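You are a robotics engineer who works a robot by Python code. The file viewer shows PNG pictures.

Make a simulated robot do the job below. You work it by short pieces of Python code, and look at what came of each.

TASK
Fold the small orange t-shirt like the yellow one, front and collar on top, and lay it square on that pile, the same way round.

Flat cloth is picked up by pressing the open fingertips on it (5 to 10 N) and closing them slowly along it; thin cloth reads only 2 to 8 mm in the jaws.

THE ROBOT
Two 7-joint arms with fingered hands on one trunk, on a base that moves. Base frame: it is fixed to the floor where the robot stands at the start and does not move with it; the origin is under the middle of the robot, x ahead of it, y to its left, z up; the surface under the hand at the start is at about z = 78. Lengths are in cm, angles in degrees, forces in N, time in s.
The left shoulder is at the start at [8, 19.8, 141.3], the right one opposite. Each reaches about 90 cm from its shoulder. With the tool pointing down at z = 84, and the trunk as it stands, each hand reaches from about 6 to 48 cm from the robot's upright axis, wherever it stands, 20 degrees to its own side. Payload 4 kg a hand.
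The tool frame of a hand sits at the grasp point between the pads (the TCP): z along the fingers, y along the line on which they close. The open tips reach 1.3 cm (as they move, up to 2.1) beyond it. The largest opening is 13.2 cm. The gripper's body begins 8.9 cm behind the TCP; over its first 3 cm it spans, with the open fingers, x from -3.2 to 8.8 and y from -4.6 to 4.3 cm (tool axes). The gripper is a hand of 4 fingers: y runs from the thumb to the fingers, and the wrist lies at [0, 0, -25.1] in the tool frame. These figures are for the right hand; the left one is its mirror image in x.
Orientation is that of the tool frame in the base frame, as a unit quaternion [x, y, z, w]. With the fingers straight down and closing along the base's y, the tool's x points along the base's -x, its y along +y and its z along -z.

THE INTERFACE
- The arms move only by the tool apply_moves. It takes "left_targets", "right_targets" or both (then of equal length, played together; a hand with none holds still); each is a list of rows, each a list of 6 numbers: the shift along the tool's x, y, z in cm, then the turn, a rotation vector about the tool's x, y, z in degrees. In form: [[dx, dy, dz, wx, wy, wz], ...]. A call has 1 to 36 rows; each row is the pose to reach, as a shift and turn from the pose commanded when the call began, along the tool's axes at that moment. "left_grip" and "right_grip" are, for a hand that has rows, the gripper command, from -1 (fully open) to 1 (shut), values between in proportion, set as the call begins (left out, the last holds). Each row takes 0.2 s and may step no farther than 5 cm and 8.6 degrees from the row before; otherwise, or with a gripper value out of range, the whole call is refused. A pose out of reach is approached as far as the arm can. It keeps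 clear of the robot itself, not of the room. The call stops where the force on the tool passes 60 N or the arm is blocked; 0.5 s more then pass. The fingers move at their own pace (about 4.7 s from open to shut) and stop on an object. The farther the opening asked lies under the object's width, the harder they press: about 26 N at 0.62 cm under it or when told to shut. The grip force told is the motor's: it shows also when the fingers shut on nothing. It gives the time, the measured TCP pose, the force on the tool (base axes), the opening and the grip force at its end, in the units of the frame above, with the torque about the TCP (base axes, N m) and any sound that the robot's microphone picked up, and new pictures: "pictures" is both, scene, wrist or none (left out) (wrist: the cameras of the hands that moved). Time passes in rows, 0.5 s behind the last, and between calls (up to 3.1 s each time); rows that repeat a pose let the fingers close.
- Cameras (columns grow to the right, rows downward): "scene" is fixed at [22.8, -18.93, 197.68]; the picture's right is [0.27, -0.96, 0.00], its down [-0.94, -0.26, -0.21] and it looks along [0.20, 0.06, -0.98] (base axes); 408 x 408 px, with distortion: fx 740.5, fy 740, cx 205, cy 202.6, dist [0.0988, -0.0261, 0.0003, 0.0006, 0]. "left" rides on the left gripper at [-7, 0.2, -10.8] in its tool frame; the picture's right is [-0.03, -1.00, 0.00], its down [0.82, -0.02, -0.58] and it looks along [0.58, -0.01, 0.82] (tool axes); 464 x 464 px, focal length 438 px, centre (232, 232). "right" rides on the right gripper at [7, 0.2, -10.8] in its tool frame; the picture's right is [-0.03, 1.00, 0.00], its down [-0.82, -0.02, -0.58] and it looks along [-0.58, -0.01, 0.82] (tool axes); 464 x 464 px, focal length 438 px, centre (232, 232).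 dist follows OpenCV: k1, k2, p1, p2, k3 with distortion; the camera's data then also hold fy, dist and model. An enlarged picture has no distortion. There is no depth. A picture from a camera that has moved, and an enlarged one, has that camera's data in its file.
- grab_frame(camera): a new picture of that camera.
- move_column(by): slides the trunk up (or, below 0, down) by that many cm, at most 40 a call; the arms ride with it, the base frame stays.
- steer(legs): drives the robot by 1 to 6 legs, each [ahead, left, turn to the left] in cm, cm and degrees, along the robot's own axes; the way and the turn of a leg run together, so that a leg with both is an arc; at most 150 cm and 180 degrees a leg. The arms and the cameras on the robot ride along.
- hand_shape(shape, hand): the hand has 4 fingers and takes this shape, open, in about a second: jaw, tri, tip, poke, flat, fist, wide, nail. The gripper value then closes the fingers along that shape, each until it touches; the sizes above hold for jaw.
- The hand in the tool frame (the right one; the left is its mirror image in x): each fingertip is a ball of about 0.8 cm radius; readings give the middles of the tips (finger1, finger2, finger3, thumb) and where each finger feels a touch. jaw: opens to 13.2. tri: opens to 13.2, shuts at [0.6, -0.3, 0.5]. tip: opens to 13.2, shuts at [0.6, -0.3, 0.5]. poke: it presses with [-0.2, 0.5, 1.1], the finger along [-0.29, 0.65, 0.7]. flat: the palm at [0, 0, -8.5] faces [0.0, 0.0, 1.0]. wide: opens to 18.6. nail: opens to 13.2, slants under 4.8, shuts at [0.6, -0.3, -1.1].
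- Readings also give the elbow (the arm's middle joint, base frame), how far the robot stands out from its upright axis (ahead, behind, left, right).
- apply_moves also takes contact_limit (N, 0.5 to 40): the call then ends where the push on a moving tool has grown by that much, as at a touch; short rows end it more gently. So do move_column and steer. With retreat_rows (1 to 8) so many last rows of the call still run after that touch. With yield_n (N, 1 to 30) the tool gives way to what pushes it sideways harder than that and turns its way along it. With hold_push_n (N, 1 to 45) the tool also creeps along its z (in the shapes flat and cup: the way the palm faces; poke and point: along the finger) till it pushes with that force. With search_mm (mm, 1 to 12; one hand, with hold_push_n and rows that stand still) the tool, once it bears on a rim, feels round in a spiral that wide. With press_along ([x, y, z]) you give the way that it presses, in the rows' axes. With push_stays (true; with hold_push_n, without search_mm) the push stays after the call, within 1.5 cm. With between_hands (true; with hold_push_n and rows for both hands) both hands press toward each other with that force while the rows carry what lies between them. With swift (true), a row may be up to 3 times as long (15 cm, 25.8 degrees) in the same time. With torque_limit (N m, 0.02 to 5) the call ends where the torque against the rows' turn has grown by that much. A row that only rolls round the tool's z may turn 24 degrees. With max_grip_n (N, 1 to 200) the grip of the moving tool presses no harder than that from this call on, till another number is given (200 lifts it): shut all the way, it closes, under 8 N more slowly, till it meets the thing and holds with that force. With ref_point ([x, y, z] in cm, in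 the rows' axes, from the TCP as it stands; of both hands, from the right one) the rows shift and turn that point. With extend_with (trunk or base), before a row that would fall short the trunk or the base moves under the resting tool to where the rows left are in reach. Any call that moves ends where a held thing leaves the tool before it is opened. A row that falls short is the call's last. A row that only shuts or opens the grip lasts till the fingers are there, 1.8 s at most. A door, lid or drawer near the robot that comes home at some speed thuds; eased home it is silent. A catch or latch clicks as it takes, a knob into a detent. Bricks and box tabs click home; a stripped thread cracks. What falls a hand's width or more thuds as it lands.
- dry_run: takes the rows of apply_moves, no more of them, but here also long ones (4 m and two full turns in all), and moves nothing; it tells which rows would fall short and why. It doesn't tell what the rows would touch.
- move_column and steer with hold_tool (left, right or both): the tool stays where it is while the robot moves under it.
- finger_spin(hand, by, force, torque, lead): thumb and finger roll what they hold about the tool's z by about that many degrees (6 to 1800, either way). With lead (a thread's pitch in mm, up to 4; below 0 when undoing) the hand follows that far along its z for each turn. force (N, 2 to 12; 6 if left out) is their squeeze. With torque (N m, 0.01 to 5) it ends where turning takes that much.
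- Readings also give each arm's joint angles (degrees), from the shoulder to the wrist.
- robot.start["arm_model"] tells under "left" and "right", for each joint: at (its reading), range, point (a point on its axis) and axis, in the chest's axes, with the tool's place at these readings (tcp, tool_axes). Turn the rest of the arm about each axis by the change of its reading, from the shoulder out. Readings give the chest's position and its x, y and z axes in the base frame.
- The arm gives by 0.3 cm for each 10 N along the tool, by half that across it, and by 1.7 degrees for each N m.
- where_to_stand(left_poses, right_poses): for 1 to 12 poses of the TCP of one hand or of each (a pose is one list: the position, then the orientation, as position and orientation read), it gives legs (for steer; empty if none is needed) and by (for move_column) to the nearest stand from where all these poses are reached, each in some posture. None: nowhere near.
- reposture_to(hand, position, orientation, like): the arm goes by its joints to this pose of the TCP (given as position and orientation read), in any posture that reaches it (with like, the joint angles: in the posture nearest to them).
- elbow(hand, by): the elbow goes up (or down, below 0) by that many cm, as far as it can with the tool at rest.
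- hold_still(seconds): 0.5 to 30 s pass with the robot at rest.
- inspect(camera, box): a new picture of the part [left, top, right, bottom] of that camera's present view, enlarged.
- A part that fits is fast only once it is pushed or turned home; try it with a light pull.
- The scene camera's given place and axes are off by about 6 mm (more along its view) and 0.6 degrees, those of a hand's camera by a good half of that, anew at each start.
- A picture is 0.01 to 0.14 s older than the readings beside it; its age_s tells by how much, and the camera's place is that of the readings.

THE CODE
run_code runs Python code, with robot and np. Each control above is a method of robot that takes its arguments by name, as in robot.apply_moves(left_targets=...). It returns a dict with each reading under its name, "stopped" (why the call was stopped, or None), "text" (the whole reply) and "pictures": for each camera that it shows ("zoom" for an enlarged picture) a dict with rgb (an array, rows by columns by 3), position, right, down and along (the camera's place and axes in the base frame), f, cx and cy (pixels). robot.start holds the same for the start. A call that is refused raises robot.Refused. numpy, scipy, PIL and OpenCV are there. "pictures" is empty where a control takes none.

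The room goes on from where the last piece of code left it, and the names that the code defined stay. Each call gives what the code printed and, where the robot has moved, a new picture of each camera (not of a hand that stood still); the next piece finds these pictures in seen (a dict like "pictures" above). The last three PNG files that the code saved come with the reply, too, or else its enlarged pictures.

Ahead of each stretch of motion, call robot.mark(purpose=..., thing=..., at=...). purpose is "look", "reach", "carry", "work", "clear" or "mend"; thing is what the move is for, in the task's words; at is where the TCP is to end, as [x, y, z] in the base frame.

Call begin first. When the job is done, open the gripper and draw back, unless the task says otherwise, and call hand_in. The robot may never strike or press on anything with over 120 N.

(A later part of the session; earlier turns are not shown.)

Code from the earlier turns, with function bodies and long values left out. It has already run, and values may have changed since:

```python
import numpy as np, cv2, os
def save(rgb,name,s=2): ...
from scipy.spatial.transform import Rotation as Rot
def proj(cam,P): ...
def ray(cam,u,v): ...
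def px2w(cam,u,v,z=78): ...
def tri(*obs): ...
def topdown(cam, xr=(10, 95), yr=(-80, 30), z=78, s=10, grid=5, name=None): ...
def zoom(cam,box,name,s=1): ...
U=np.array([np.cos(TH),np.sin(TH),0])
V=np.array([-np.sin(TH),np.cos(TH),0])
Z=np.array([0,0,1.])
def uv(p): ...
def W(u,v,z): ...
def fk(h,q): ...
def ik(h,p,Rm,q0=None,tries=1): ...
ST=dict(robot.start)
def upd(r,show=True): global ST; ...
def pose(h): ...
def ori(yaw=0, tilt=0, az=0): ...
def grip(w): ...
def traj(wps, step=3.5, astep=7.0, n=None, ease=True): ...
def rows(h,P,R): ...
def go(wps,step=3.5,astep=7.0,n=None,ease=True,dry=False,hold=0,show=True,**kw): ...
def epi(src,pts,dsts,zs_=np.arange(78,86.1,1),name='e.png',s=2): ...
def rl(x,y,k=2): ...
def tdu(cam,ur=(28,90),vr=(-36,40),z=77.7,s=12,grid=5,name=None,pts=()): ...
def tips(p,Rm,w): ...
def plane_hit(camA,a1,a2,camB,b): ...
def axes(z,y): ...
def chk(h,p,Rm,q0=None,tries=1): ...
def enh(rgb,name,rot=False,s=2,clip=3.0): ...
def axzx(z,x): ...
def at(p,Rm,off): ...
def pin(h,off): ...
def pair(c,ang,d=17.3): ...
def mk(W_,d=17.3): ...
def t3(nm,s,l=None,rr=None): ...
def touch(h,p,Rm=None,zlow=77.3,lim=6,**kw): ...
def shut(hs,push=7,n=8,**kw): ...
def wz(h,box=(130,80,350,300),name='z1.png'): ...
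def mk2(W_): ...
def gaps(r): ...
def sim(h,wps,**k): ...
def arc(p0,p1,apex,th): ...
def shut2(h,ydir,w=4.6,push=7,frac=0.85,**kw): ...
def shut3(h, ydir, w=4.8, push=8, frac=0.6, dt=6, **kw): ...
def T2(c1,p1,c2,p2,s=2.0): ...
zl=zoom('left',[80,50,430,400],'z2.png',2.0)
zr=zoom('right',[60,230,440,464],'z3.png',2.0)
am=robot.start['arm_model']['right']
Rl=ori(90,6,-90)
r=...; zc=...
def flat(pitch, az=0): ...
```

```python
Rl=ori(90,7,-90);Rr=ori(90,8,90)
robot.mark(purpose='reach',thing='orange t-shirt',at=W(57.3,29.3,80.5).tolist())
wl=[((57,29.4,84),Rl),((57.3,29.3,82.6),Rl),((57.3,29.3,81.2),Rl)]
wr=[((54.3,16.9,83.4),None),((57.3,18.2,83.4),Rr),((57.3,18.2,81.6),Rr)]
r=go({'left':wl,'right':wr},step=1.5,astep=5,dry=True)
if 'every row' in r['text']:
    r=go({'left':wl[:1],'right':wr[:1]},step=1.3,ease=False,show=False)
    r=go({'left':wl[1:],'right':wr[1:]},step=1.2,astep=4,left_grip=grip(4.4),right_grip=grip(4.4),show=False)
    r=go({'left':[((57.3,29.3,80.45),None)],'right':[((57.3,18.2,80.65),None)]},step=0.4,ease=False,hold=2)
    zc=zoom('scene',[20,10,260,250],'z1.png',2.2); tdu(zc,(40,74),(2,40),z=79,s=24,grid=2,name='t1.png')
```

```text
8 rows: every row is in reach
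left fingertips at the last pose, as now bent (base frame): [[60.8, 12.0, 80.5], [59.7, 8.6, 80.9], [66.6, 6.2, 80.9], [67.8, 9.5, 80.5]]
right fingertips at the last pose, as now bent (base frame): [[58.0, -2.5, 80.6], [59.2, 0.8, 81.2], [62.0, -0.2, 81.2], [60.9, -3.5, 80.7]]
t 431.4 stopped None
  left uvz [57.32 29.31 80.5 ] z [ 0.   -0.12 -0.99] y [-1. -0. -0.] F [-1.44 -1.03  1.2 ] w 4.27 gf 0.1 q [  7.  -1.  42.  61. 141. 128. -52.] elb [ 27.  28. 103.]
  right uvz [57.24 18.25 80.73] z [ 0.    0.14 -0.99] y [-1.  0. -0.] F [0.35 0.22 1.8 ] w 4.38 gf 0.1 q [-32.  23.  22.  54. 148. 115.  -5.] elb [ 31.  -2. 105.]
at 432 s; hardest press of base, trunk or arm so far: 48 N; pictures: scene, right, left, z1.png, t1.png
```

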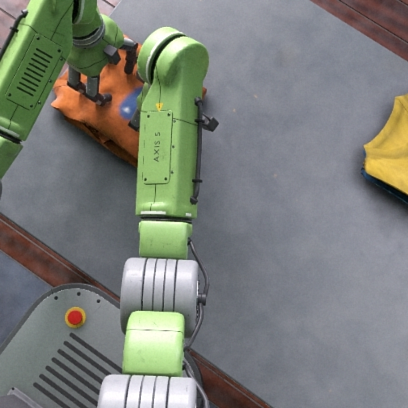

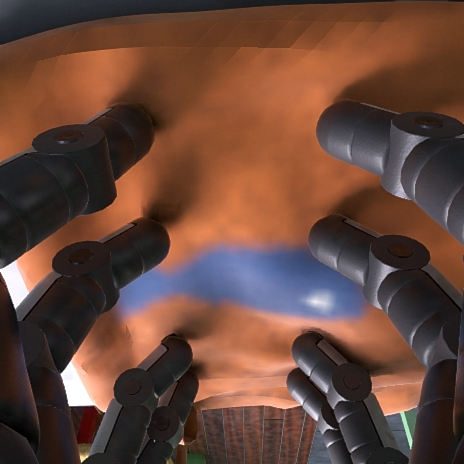

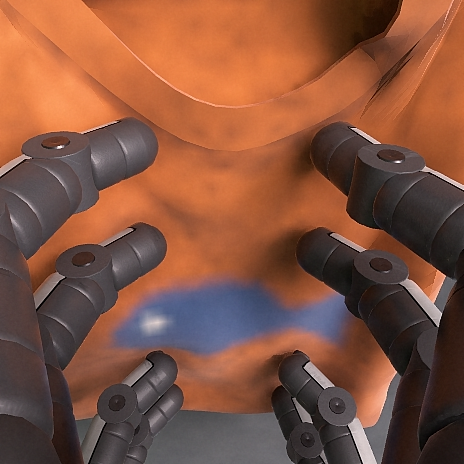

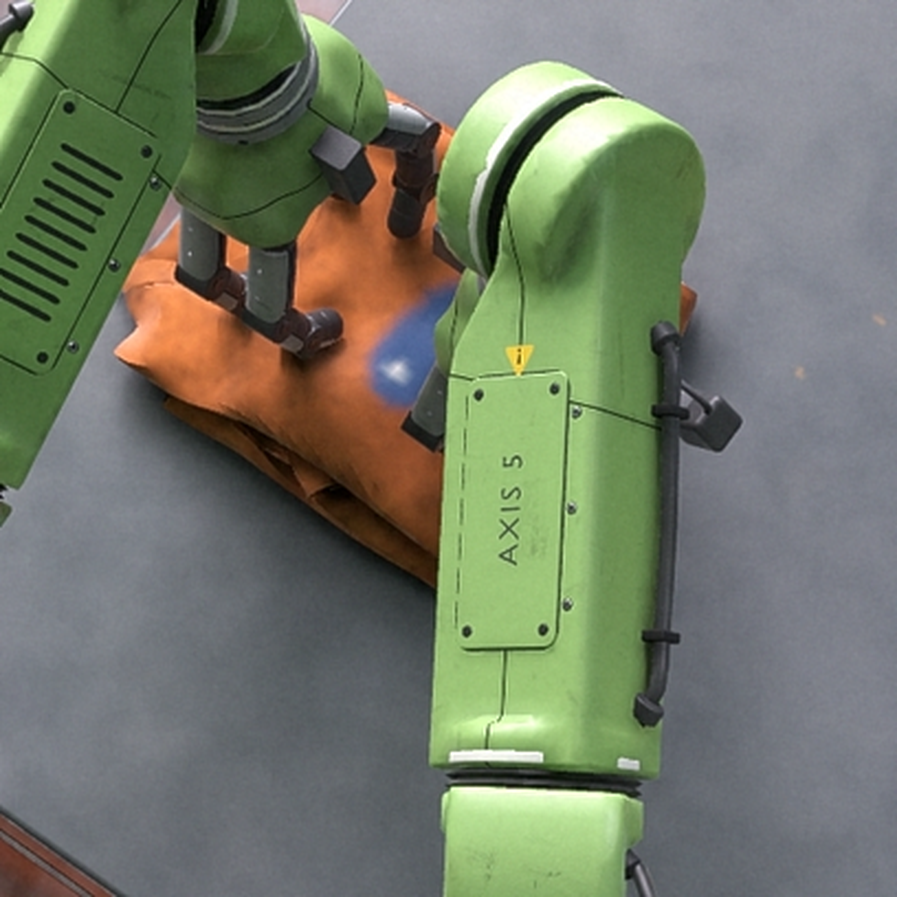

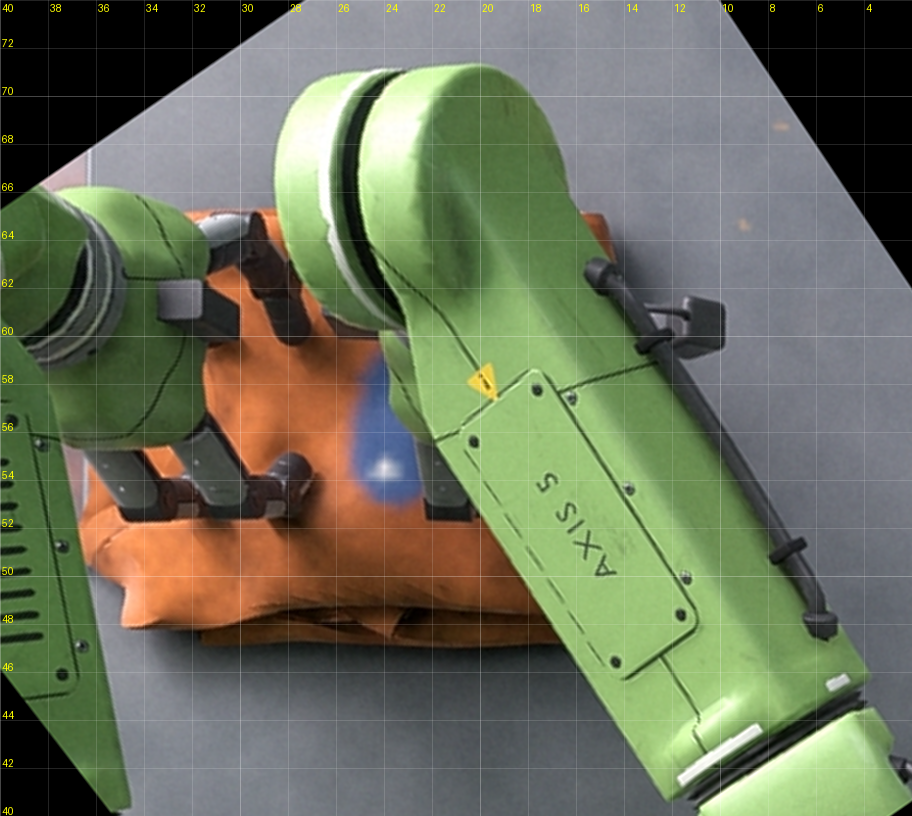

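```python
robot.mark(purpose='carry',thing='orange t-shirt',at=W(32.5,12.3,80.4).tolist())
r=go({'left':[((57.3,29.0,80.4),None),((58,23.3,80.4),None)],'right':[((57.3,17.9,80.45),None),((58,12.2,80.45),None)]},step=1.0)
zc=zoom('scene',[20,10,260,250],'z1.png',2.2)
```

```text
t 433.6 stopped None
  left uvz [57.99 23.29 80.42] z [ 0.   -0.12 -0.99] y [-1. -0. -0.] F [-2.6  0.8  0.8] w 4.38 gf 0.0 q [ -1.   0.  40.  62. 142. 127. -43.] elb [ 27.  26. 103.]
  right uvz [57.97 12.19 80.46] z [ 0.    0.14 -0.99] y [-1.  0. -0.] F [-0.59  2.02  4.7 ] w 4.44 gf 0.0 q [-26.  16.  25.  59. 147. 119. -13.] elb [ 30.  -5. 104.]
at 434 s; hardest press of base, trunk or arm so far: 48 N; pictures: scene, right, left, z1.png
```

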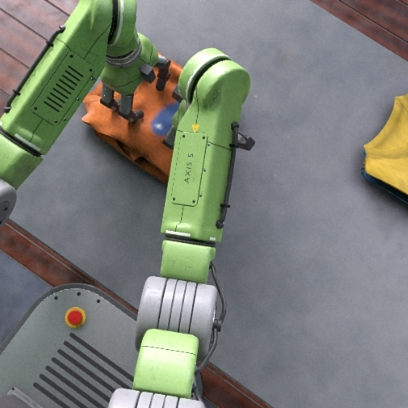

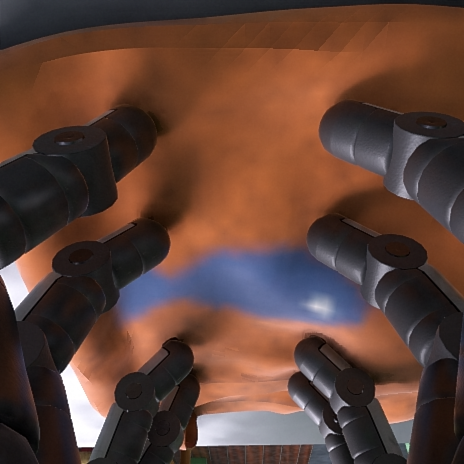

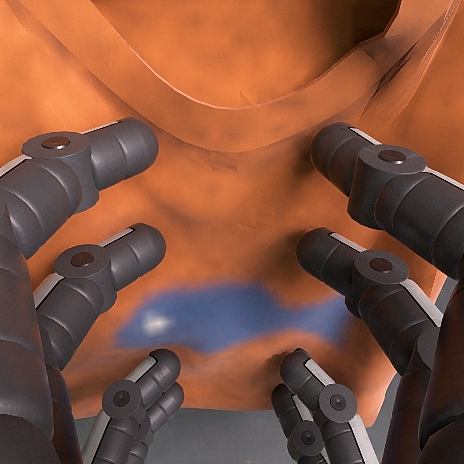

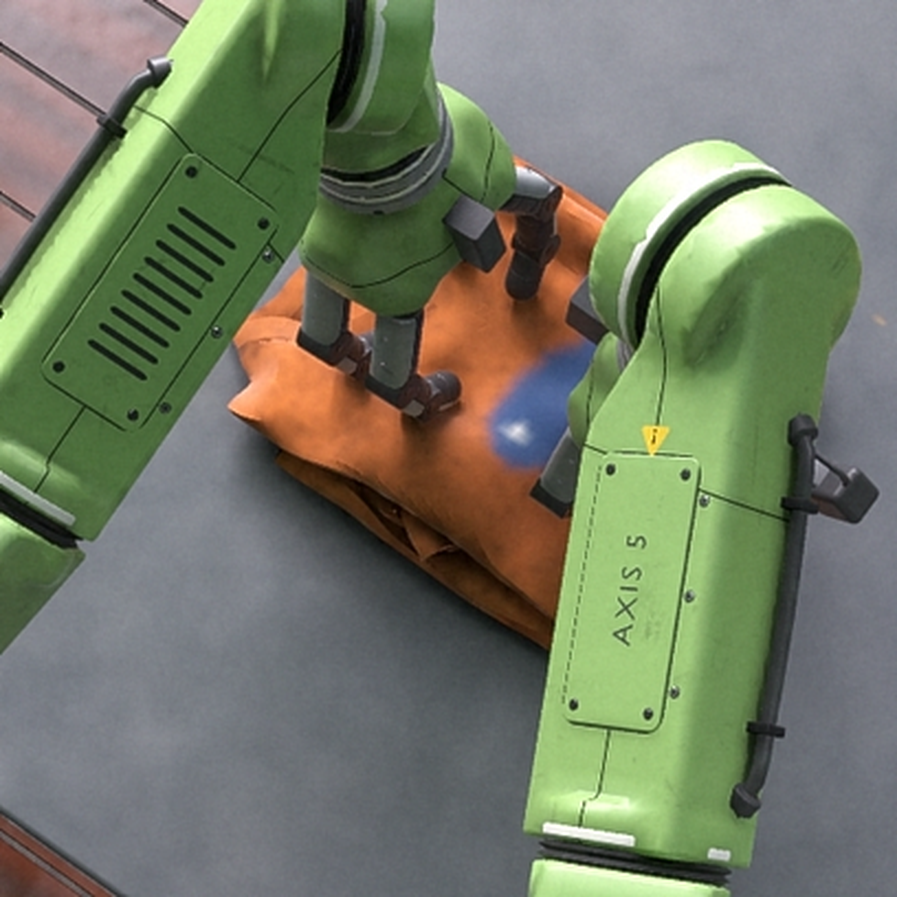

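```python
r=go({'left':[((59.5,12.3,80.4),None)],'right':[((59.5,1.2,80.48),None)]},step=1.6,show=False)
if not r['stopped']:
    r=upd(robot.steer(legs=[[-25,0,0]]))
print(uv(list(ST['robot x, y, heading'][:2])+[0]),ST['robot x, y, heading'])
zc=zoom('scene',[10,120,290,400],'z1.png',2.2); tdu(zc,(14,50),(-12,28),z=78.4,s=22,grid=2,name='t1.png')
```

```text
t 443.4 stopped None
  left uvz [34.25 12.13 80.41] z [ 0.   -0.12 -0.99] y [-1.  0. -0.] F [-1.11 -0.17  1.6 ] w 4.38 gf 0.0 q [-14.   8.  34.  58. 144. 122. -27.] elb [  4.  23. 103.]
  right uvz [34.31  1.01 80.47] z [ 0.    0.14 -0.99] y [-1.    0.01 -0.  ] F [ 0.32 -0.31  3.2 ] w 2.35 gf 0.1 q [-13.  10.  30.  62. 145. 124. -28.] elb [  4.  -9. 103.]
[-19.48   7.02   0.  ] [-16.13, 12.98, -19.0]
at 444 s; hardest press of base, trunk or arm so far: 48 N; pictures: scene, right, left, z1.png, t1.png
```

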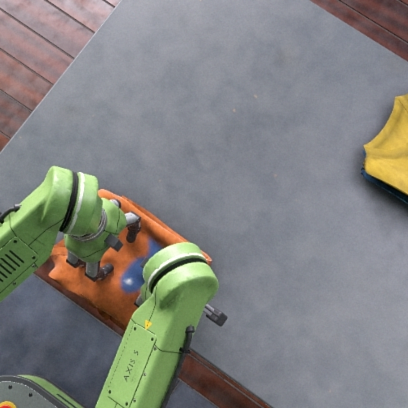

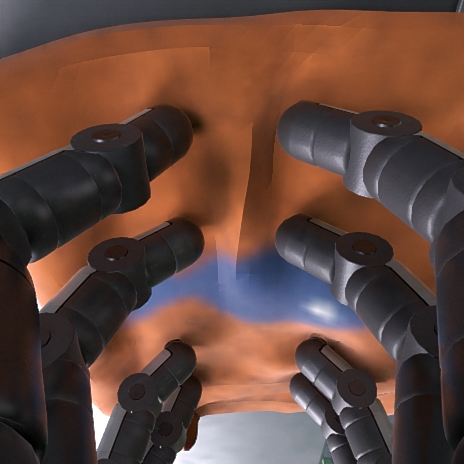

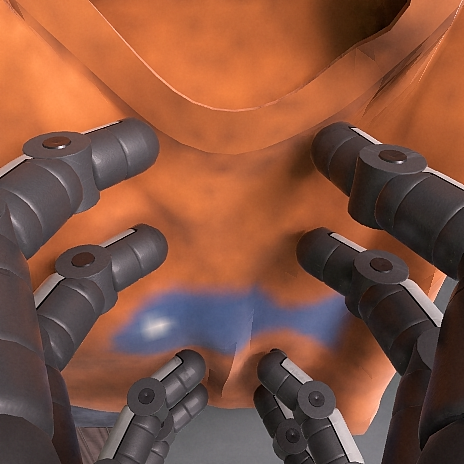

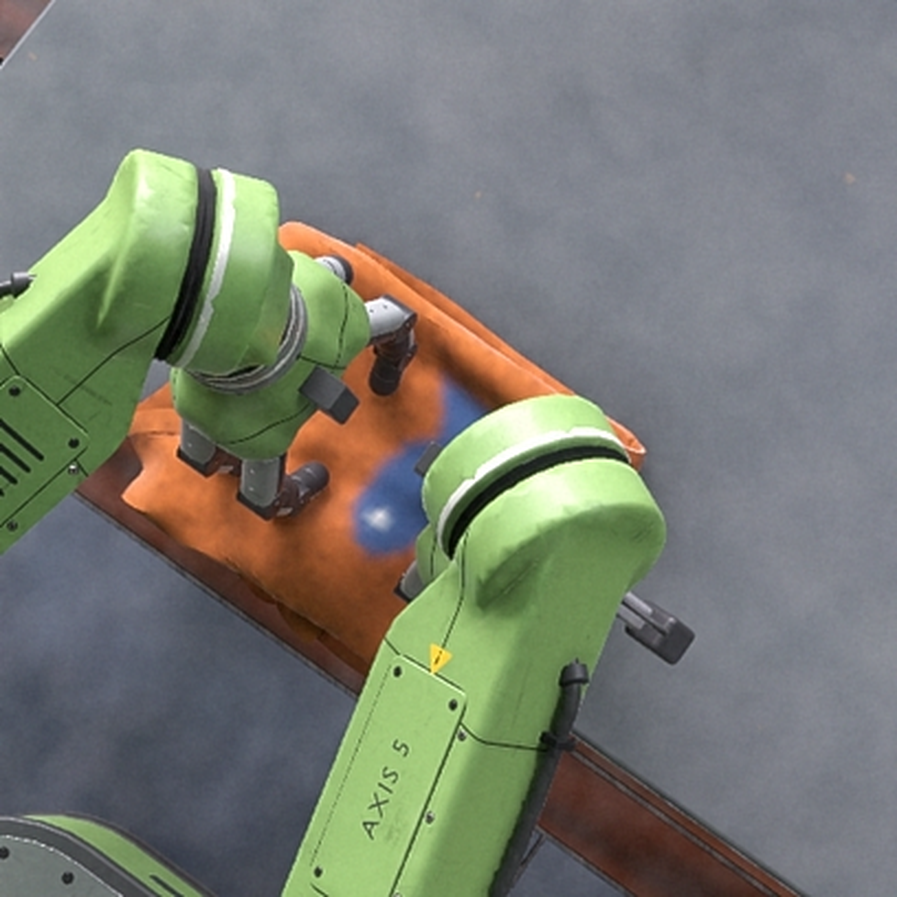

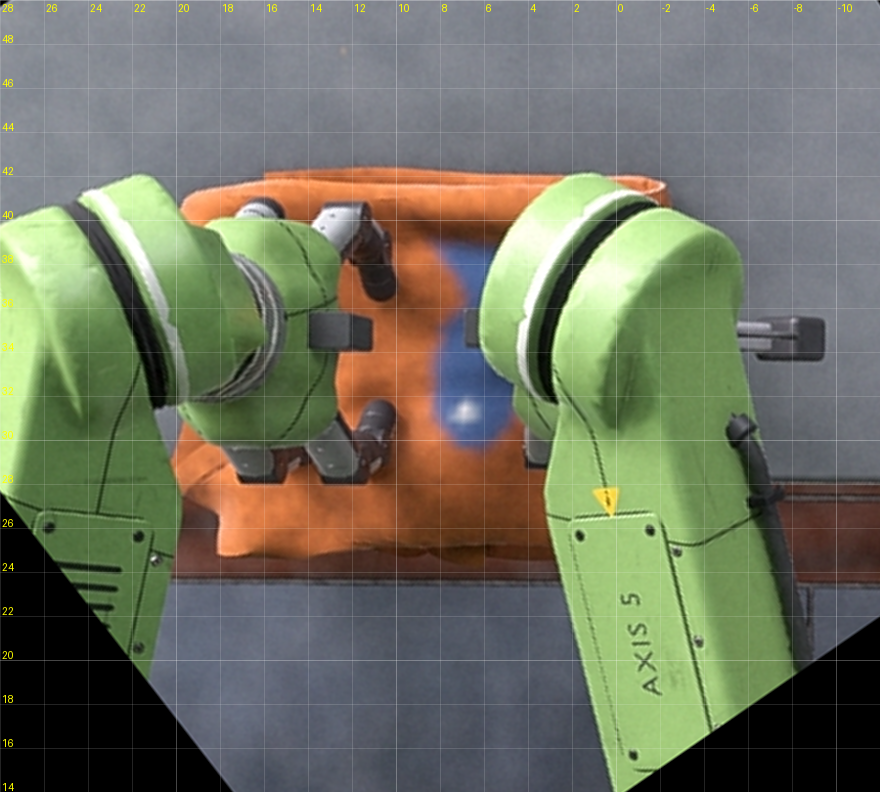

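```python
r=go({'left':[((32.45,12.13,80.38),None)],'right':[((32.5,1.0,80.65),None)]},n=6,ease=False,right_grip=grip(5.0))
wr=[((32,1,84),None),((26,0.6,87),flat(62,9)),((20.5,0.2,84),flat(36,10)),((19.8,0.2,78),flat(22,10))]
r=go({'right':wr},step=2.6,dry=True)
if 'every row' in r['text']:
    robot.mark(purpose='reach',thing='orange t-shirt',at=W(26.8,1.4,79).tolist())
    r=go({'right':wr[:1]},step=1.5,ease=False)
    r=go({'right':wr[1:]},step=2.6,right_grip=grip(7.0))
    zc=zoom('scene',[10,120,290,400],'z1.png',2.2); tdu(zc,(14,50),(-12,28),z=78.4,s=22,grid=2,name='t1.png')
```

```text
t 445.4 stopped None
  left uvz [32.51 12.14 80.44] z [ 0.   -0.12 -0.99] y [-1.  0. -0.] F [-0.02 -0.85  0.3 ] w 4.47 gf 0.1 q [-15.   4.  36.  62. 143. 124. -28.] elb [  3.  23. 103.]
  right uvz [32.61  1.   80.66] z [ 0.    0.14 -0.99] y [-1.    0.01 -0.  ] F [1.29 0.23 1.4 ] w 2.99 gf 3.6 q [-13.   5.  32.  66. 143. 126. -29.] elb [  3. -10. 102.]
14 rows: every row is in reach
right fingertips at the last pose, as now bent (base frame): [[18.1, -7.9, 76.6], [18.7, -4.4, 76.7], [19.7, -4.5, 79.1], [19.4, -8.2, 79.7]]
t 446.7 stopped None
  left uvz [32.52 12.15 80.45] z [ 0.   -0.12 -0.99] y [-1.  0. -0.] F [-0.4  -0.67  0.5 ] w 4.33 gf 0.1 q [-15.   4.  36.  62. 143. 124. -28.] elb [  3.  23. 103.]
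  right uvz [31.94  1.02 84.02] z [ 0.    0.14 -0.99] y [-1.    0.01 -0.  ] F [ 1.11 -0.15  1.2 ] w 4.8 gf 0.1 q [-14.   3.  38.  68. 138. 135. -34.] elb [  2. -10. 103.]
t 450.4 stopped None
  left uvz [32.51 12.13 80.43] z [ 0.   -0.12 -0.99] y [-1.  0. -0.] F [-0.15 -0.79  0.  ] w 2.64 gf 0.1 q [-14.   4.  36.  62. 143. 124. -28.] elb [  3.  23. 103.]
  right uvz [19.72  0.24 78.04] z [ 0.91  0.16 -0.38] y [-0.37 -0.07 -0.93] F [ 3.57 -3.32  3.1 ] w 7.0 gf 0.0 q [-48. -34.   1. 106.  93.  41.  79.] elb [-22. -24. 100.]
at 450 s; hardest press of base, trunk or arm so far: 48 N; pictures: scene, right, left, z1.png, t1.png
```

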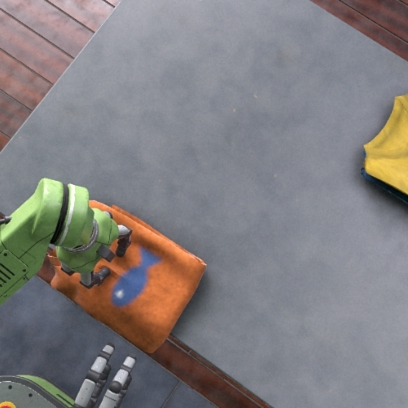

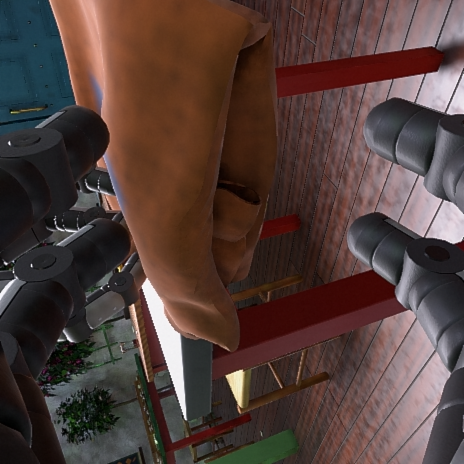

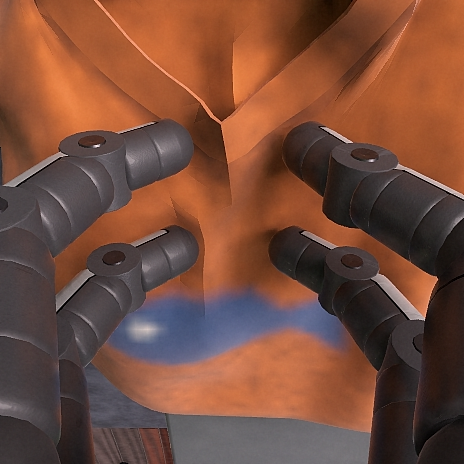

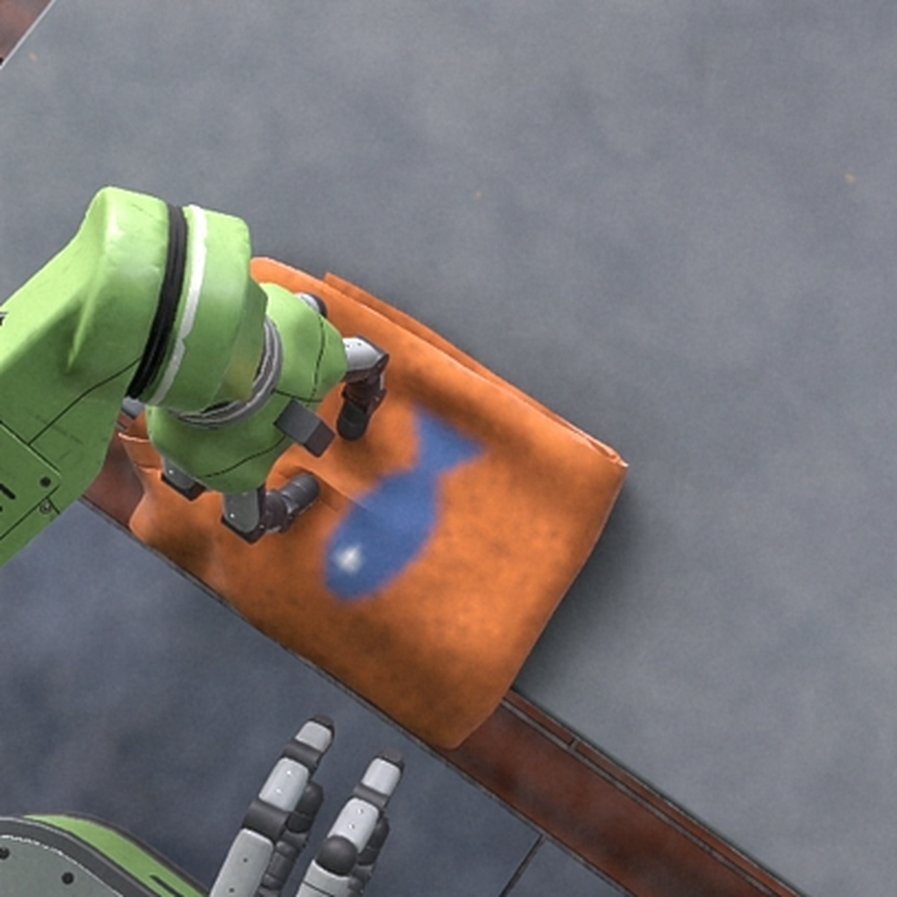

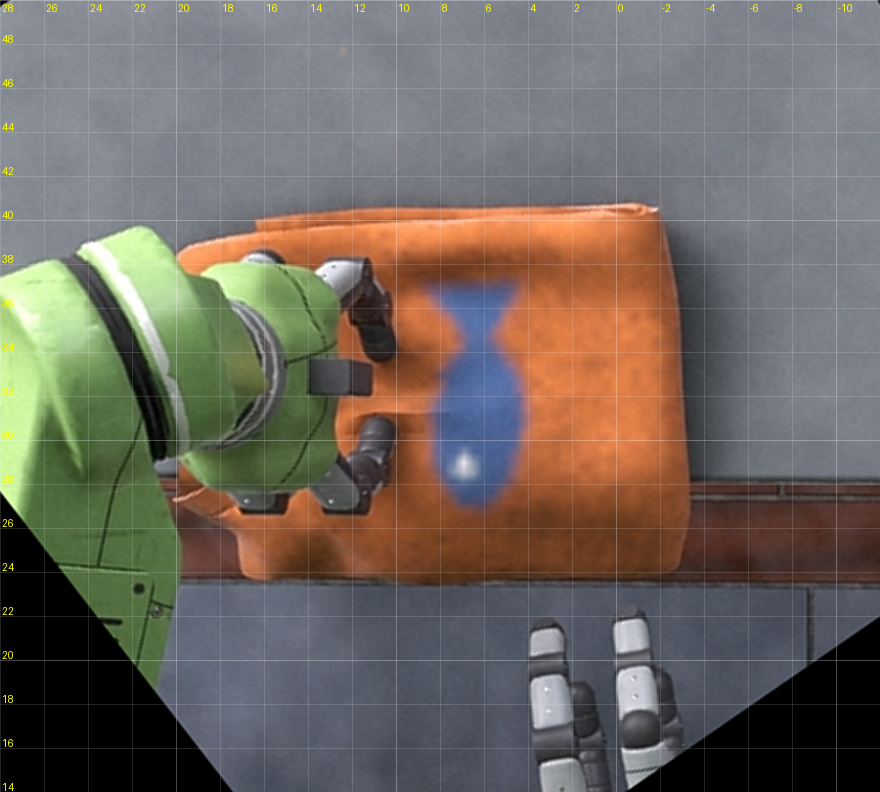

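```python
cam=seen['right']
def onu(cam,px,u):
    o,d=ray(cam,*px);o=uv(o);d=uv(d);return (o+d*(u-o[0])/d[0]).round(1)
for name,px in [('bottom edge',(275,60)),('bottom edge',(277,140)),('bottom edge',(262,220)),('bottom hem corner',(247,275)),('top edge',(225,120)),('top edge',(212,250)),('shoulder',(237,347)),('fold corner',(262,22)),('sleeve',(258,200))]:
    print(name,px,[onu(cam,px,u).tolist() for u in (23.5,24.5,25.5)])
for px in [(212,345),(210,415),(184,345),(187,420)]:
    print('slab',px,onu(cam,px,28))
zoom('right',[60,0,440,380],'z1.png',2)
print(ST['right_fingertips'])
```

```text
bottom edge (275, 60) [[23.5, -2.4, 75.1], [24.5, -2.0, 74.5], [25.5, -1.5, 74.0]]
bottom edge (277, 140) [[23.5, 0.7, 74.6], [24.5, 1.4, 74.0], [25.5, 2.2, 73.4]]
bottom edge (262, 220) [[23.5, 4.8, 74.8], [24.5, 5.9, 74.2], [25.5, 7.0, 73.7]]
bottom hem corner (247, 275) [[23.5, 8.5, 75.3], [24.5, 9.8, 74.8], [25.5, 11.2, 74.2]]
top edge (225, 120) [[23.5, -0.5, 76.8], [24.5, 0.1, 76.4], [25.5, 0.7, 75.9]]
top edge (212, 250) [[23.5, 5.9, 77.2], [24.5, 7.1, 76.8], [25.5, 8.2, 76.4]]
shoulder (237, 347) [[23.5, 15.2, 75.5], [24.5, 17.1, 74.9], [25.5, 19.0, 74.4]]
fold corner (262, 22) [[23.5, -3.7, 75.7], [24.5, -3.3, 75.2], [25.5, -2.9, 74.7]]
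sleeve (258, 200) [[23.5, 3.6, 75.1], [24.5, 4.5, 74.6], [25.5, 5.5, 74.0]]
slab (212, 345) [28.  22.1 75.3]
slab (210, 415) [28.  35.3 75.4]
slab (184, 345) [28.  20.8 77.6]
slab (187, 420) [28.  34.4 77.8]
[[1.83, 4.3, 0.5], [-1.82, 4.36, 0.48], [-1.8, -4.31, 0.54], [1.91, -4.28, 0.51]]
at 450 s; hardest press of base, trunk or arm so far: 48 N; pictures: z1.png
```

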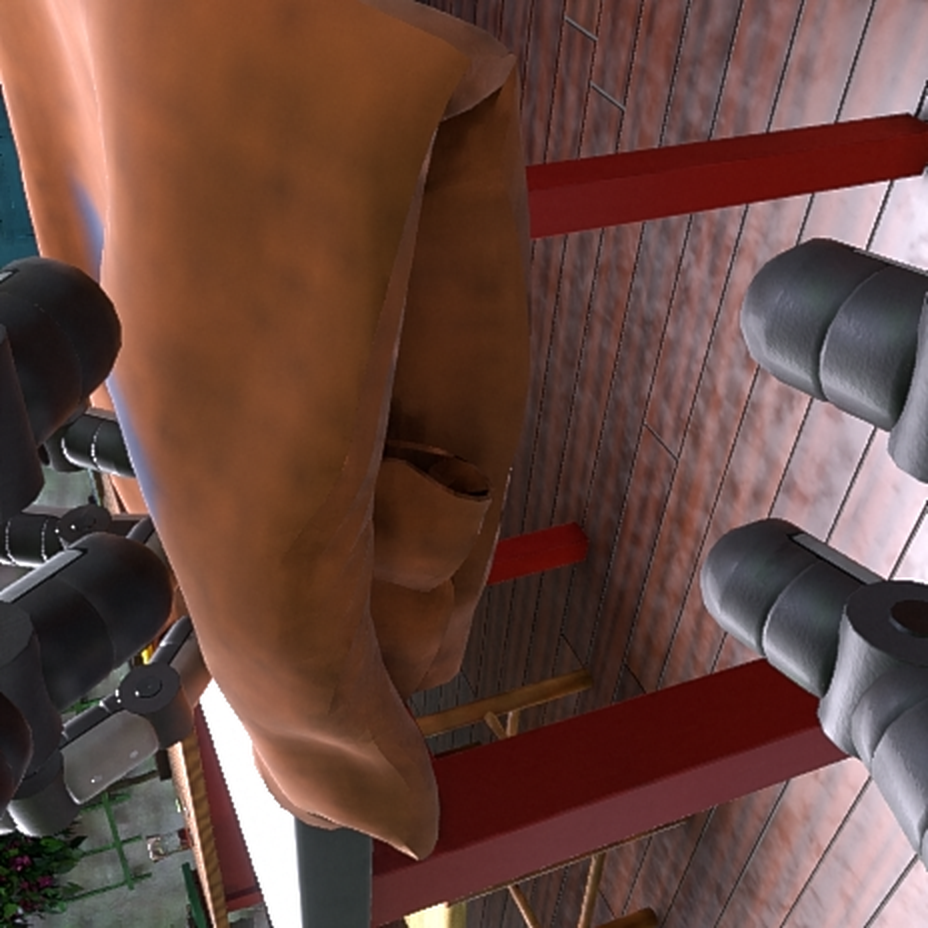

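```python
Rr=flat(20,8);oF=(0,5.8,.5)
wr=[at((20.5,1.1,71.8),Rr,oF),at((24,1.4,71.4),Rr,oF),at((28,1.6,71.6),Rr,oF),at((28,1.6,73.1),Rr,oF),at((26.6,1.5,74.6),Rr,oF),at((26.4,1.5,76.2),Rr,oF)]
print([np.round(w[0],1).tolist() for w in wr])
r=go({'right':wr},step=1.2,dry=True)
if 'every row' in r['text']:
    r=go({'right':wr[:1]},n=6,ease=False,right_grip=grip(10),show=False)
    print(ST['right_gripper_width'])
    r=go({'right':wr[1:]},step=1.0,contact_limit=10)
    zoom('right',[0,0,464,464],'z1.png',2)
    zc=zoom('scene',[40,190,230,380],'z2.png',2.0)
```

```text
[[22.0, 1.3, 77.4], [25.5, 1.6, 77.0], [29.5, 1.8, 77.2], [29.5, 1.8, 78.7], [28.1, 1.7, 80.2], [27.9, 1.7, 81.8]]
15 rows: every row is in reach
right fingertips at the last pose, as now bent (base frame): [[25.7, -9.1, 77.6], [26.3, -5.6, 77.6], [29.2, -6.1, 85.7], [28.5, -9.7, 85.6]]
9.9
t 457.6 stopped None
  left uvz [32.51 12.14 80.43] z [ 0.   -0.12 -0.99] y [-1.  0. -0.] F [-0.31 -0.95 -0.1 ] w 2.64 gf 0.4 q [-14.   4.  36.  62. 143. 124. -28.] elb [  3.  23. 103.]
  right uvz [27.83  1.74 81.78] z [ 0.93  0.13 -0.34] y [-0.34 -0.04 -0.94] F [ 1.88 -1.15  2.1 ] w 9.9 gf 0.0 q [-36. -28.   8. 102. 108.  34.  62.] elb [-20. -19.  98.]
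at 458 s; hardest press of base, trunk or arm so far: 48 N; pictures: scene, right, z1.png, z2.png
```

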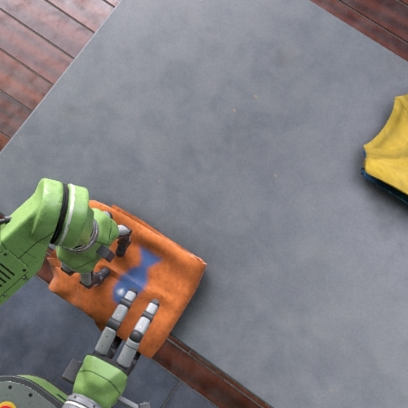

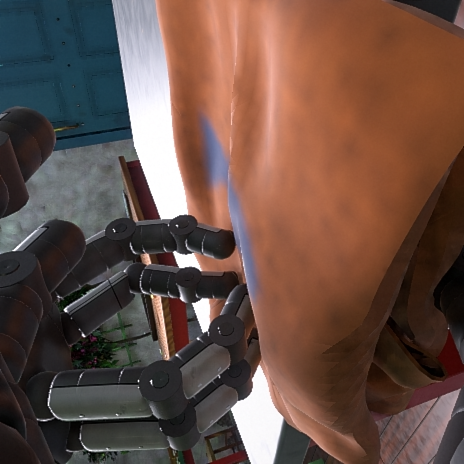

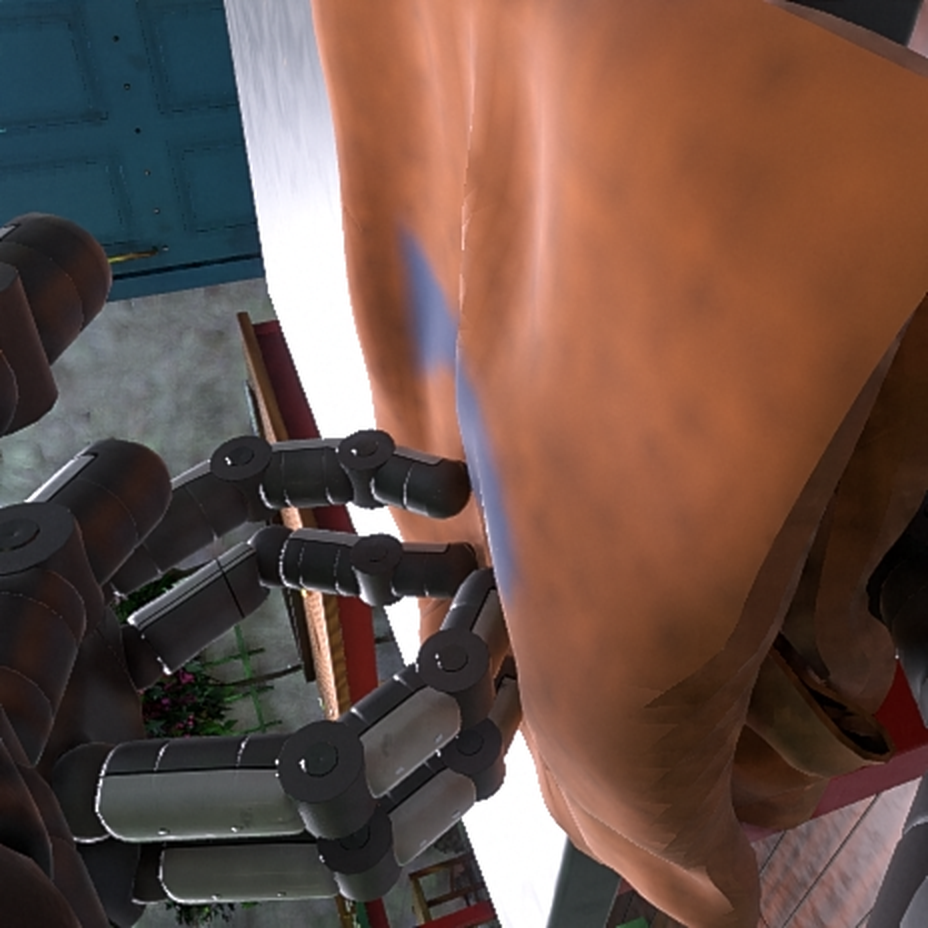

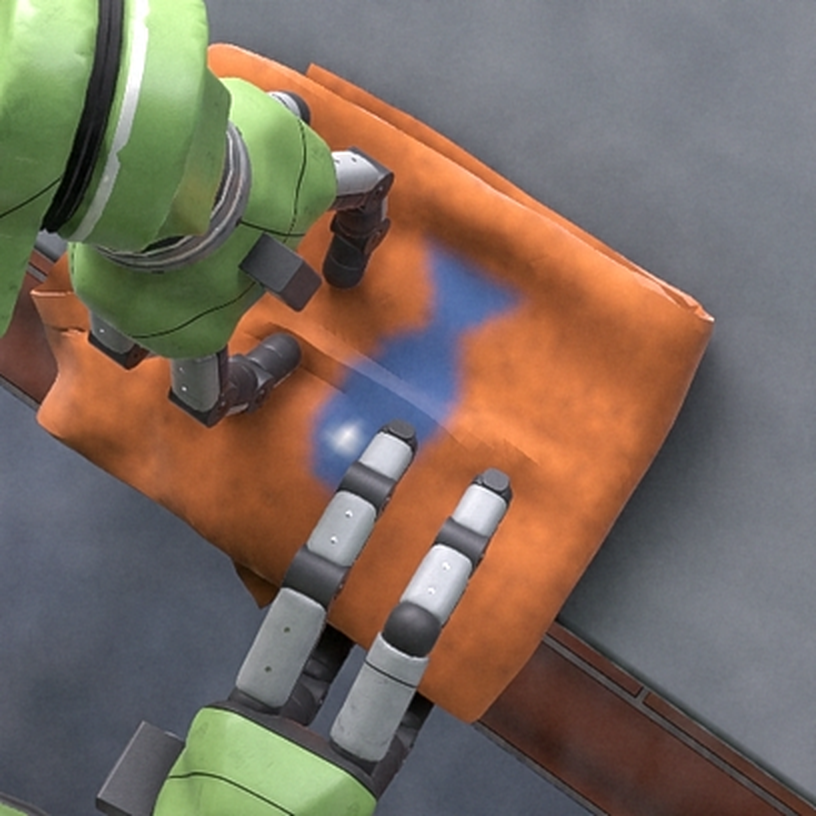

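```python
r=go({'right':[((26.5,1.55,79.0),Rr)]},n=16,ease=False,hold=4,right_grip=1,max_grip_n=10)
gaps(r);print(ST['right_fingertips'],r.get('right_touch'))
zoom('right',[0,0,464,464],'z1.png',2)
zc=zoom('scene',[40,190,230,380],'z2.png',2.0)
```

```text
t 462.0 stopped None
  left uvz [32.51 12.14 80.43] z [ 0.   -0.12 -0.99] y [-1.  0. -0.] F [-0.37 -1.08 -0.1 ] w 2.64 gf 1.0 q [-14.   4.  36.  62. 143. 124. -28.] elb [  3.  23. 103.]
  right uvz [26.56  1.56 79.14] z [ 0.93  0.13 -0.34] y [-0.34 -0.05 -0.94] F [ 3.55 -1.1   5.  ] w 0.0 gf 10.2 q [-37. -26.   5.  99. 100.  34.  71.] elb [-20. -19.  98.]
left gaps [4.13 3.97]
right gaps [1.93 2.29]
[[1.84, 1.02, 0.63], [-1.81, 1.07, 0.54], [-1.8, -1.22, 0.73], [1.87, -0.91, 0.59]] None
at 462 s; hardest press of base, trunk or arm so far: 48 N; pictures: scene, right, z1.png, z2.png
```

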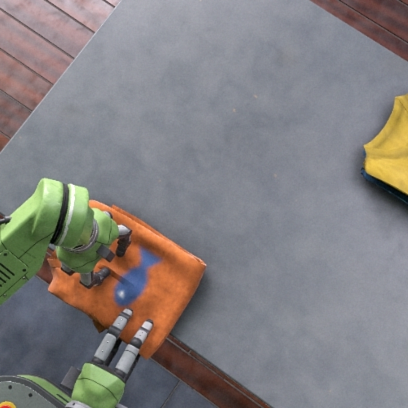

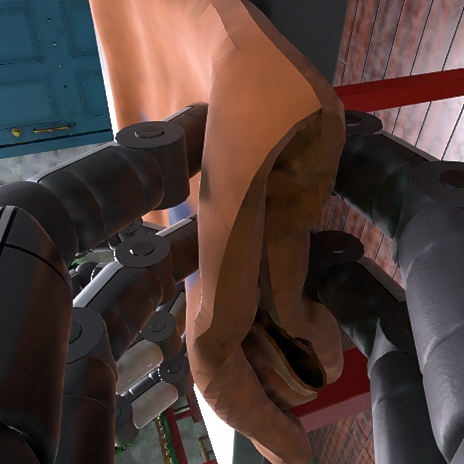

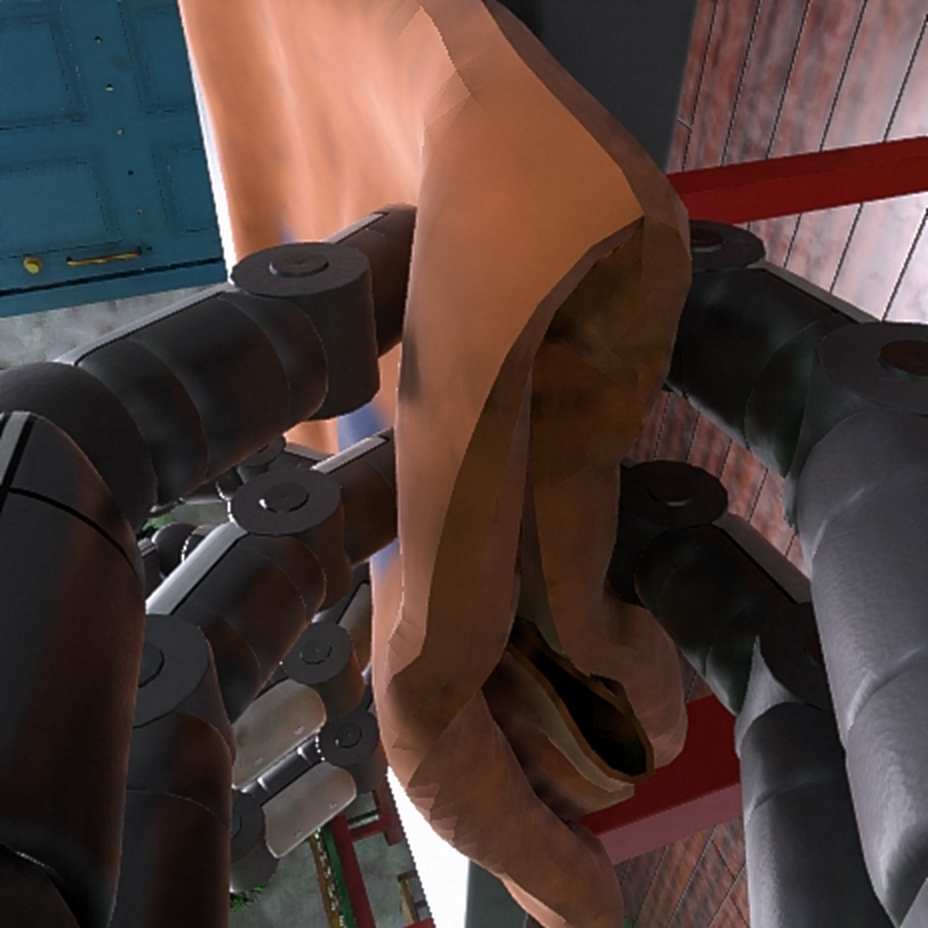

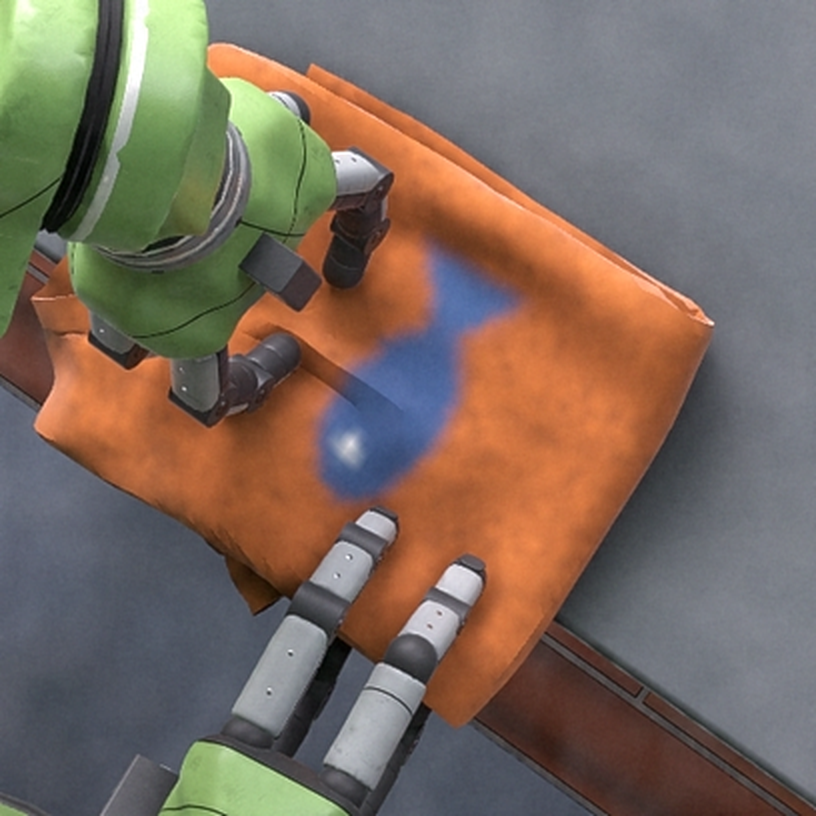

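```python
Rl=flat(20,-8)
wl=[((32.6,12.3,84),None),((26,13.5,87),flat(62,-9)),((20.8,13.8,84),flat(36,-10)),at((19.5,13.4,72.2),Rl,oF)]
r=go({'left':wl},step=2.6,dry=True)
if 'every row' in r['text']:
    robot.mark(purpose='reach',thing='orange t-shirt',at=W(26.5,12.5,79).tolist())
    r=go({'left':[((32.7,12.15,80.65),None)]},n=2,ease=False,hold=3,left_grip=grip(5.2))
    r=go({'left':wl[:1]},step=1.5,ease=False,show=False)
    r=go({'left':wl[1:]},step=2.6,left_grip=grip(10))
    zoom('left',[0,0,464,464],'z1.png',2)
    zc=zoom('scene',[10,120,290,400],'z2.png',2.2); tdu(zc,(14,50),(-12,28),z=78.4,s=22,grid=2,name='t1.png')
```

```text
14 rows: every row is in reach
left fingertips at the last pose, as now bent (base frame): [[24.7, 7.4, 75.7], [23.1, 4.2, 75.8], [24.3, 3.6, 79.5], [26.0, 6.8, 79.5]]
t 464.2 stopped None
  left uvz [32.65 12.16 80.59] z [ 0.   -0.12 -0.99] y [-1.  0. -0.] F [-0.98 -0.23 -0.8 ] w 5.24 gf 0.0 q [-14.   4.  36.  61. 143. 124. -28.] elb [  3.  23. 103.]
  right uvz [26.54  1.55 79.12] z [ 0.93  0.13 -0.34] y [-0.34 -0.05 -0.94] F [ 3.33 -1.07  5.2 ] w 0.0 gf 10.2 q [-37. -27.   5.  99. 100.  34.  71.] elb [-20. -19.  98.]
t 468.0 stopped None
  left uvz [20.91 13.14 77.79] z [ 0.93 -0.13 -0.34] y [-0.34  0.05 -0.94] F [ 0.38 -3.25 -1.5 ] w 9.94 gf 0.0 q [-48. -32.   2. 102.  88.  43.  83.] elb [-21.  37. 100.]
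  right uvz [26.48  1.59 79.11] z [ 0.93  0.13 -0.34] y [-0.34 -0.05 -0.94] F [ 3.4  -1.58  5.1 ] w 0.0 gf 10.0 q [-37. -26.   5.  99. 100.  34.  72.] elb [-20. -19.  98.]
at 468 s; hardest press of base, trunk or arm so far: 48 N; pictures: scene, left, z1.png, z2.png, t1.png
```

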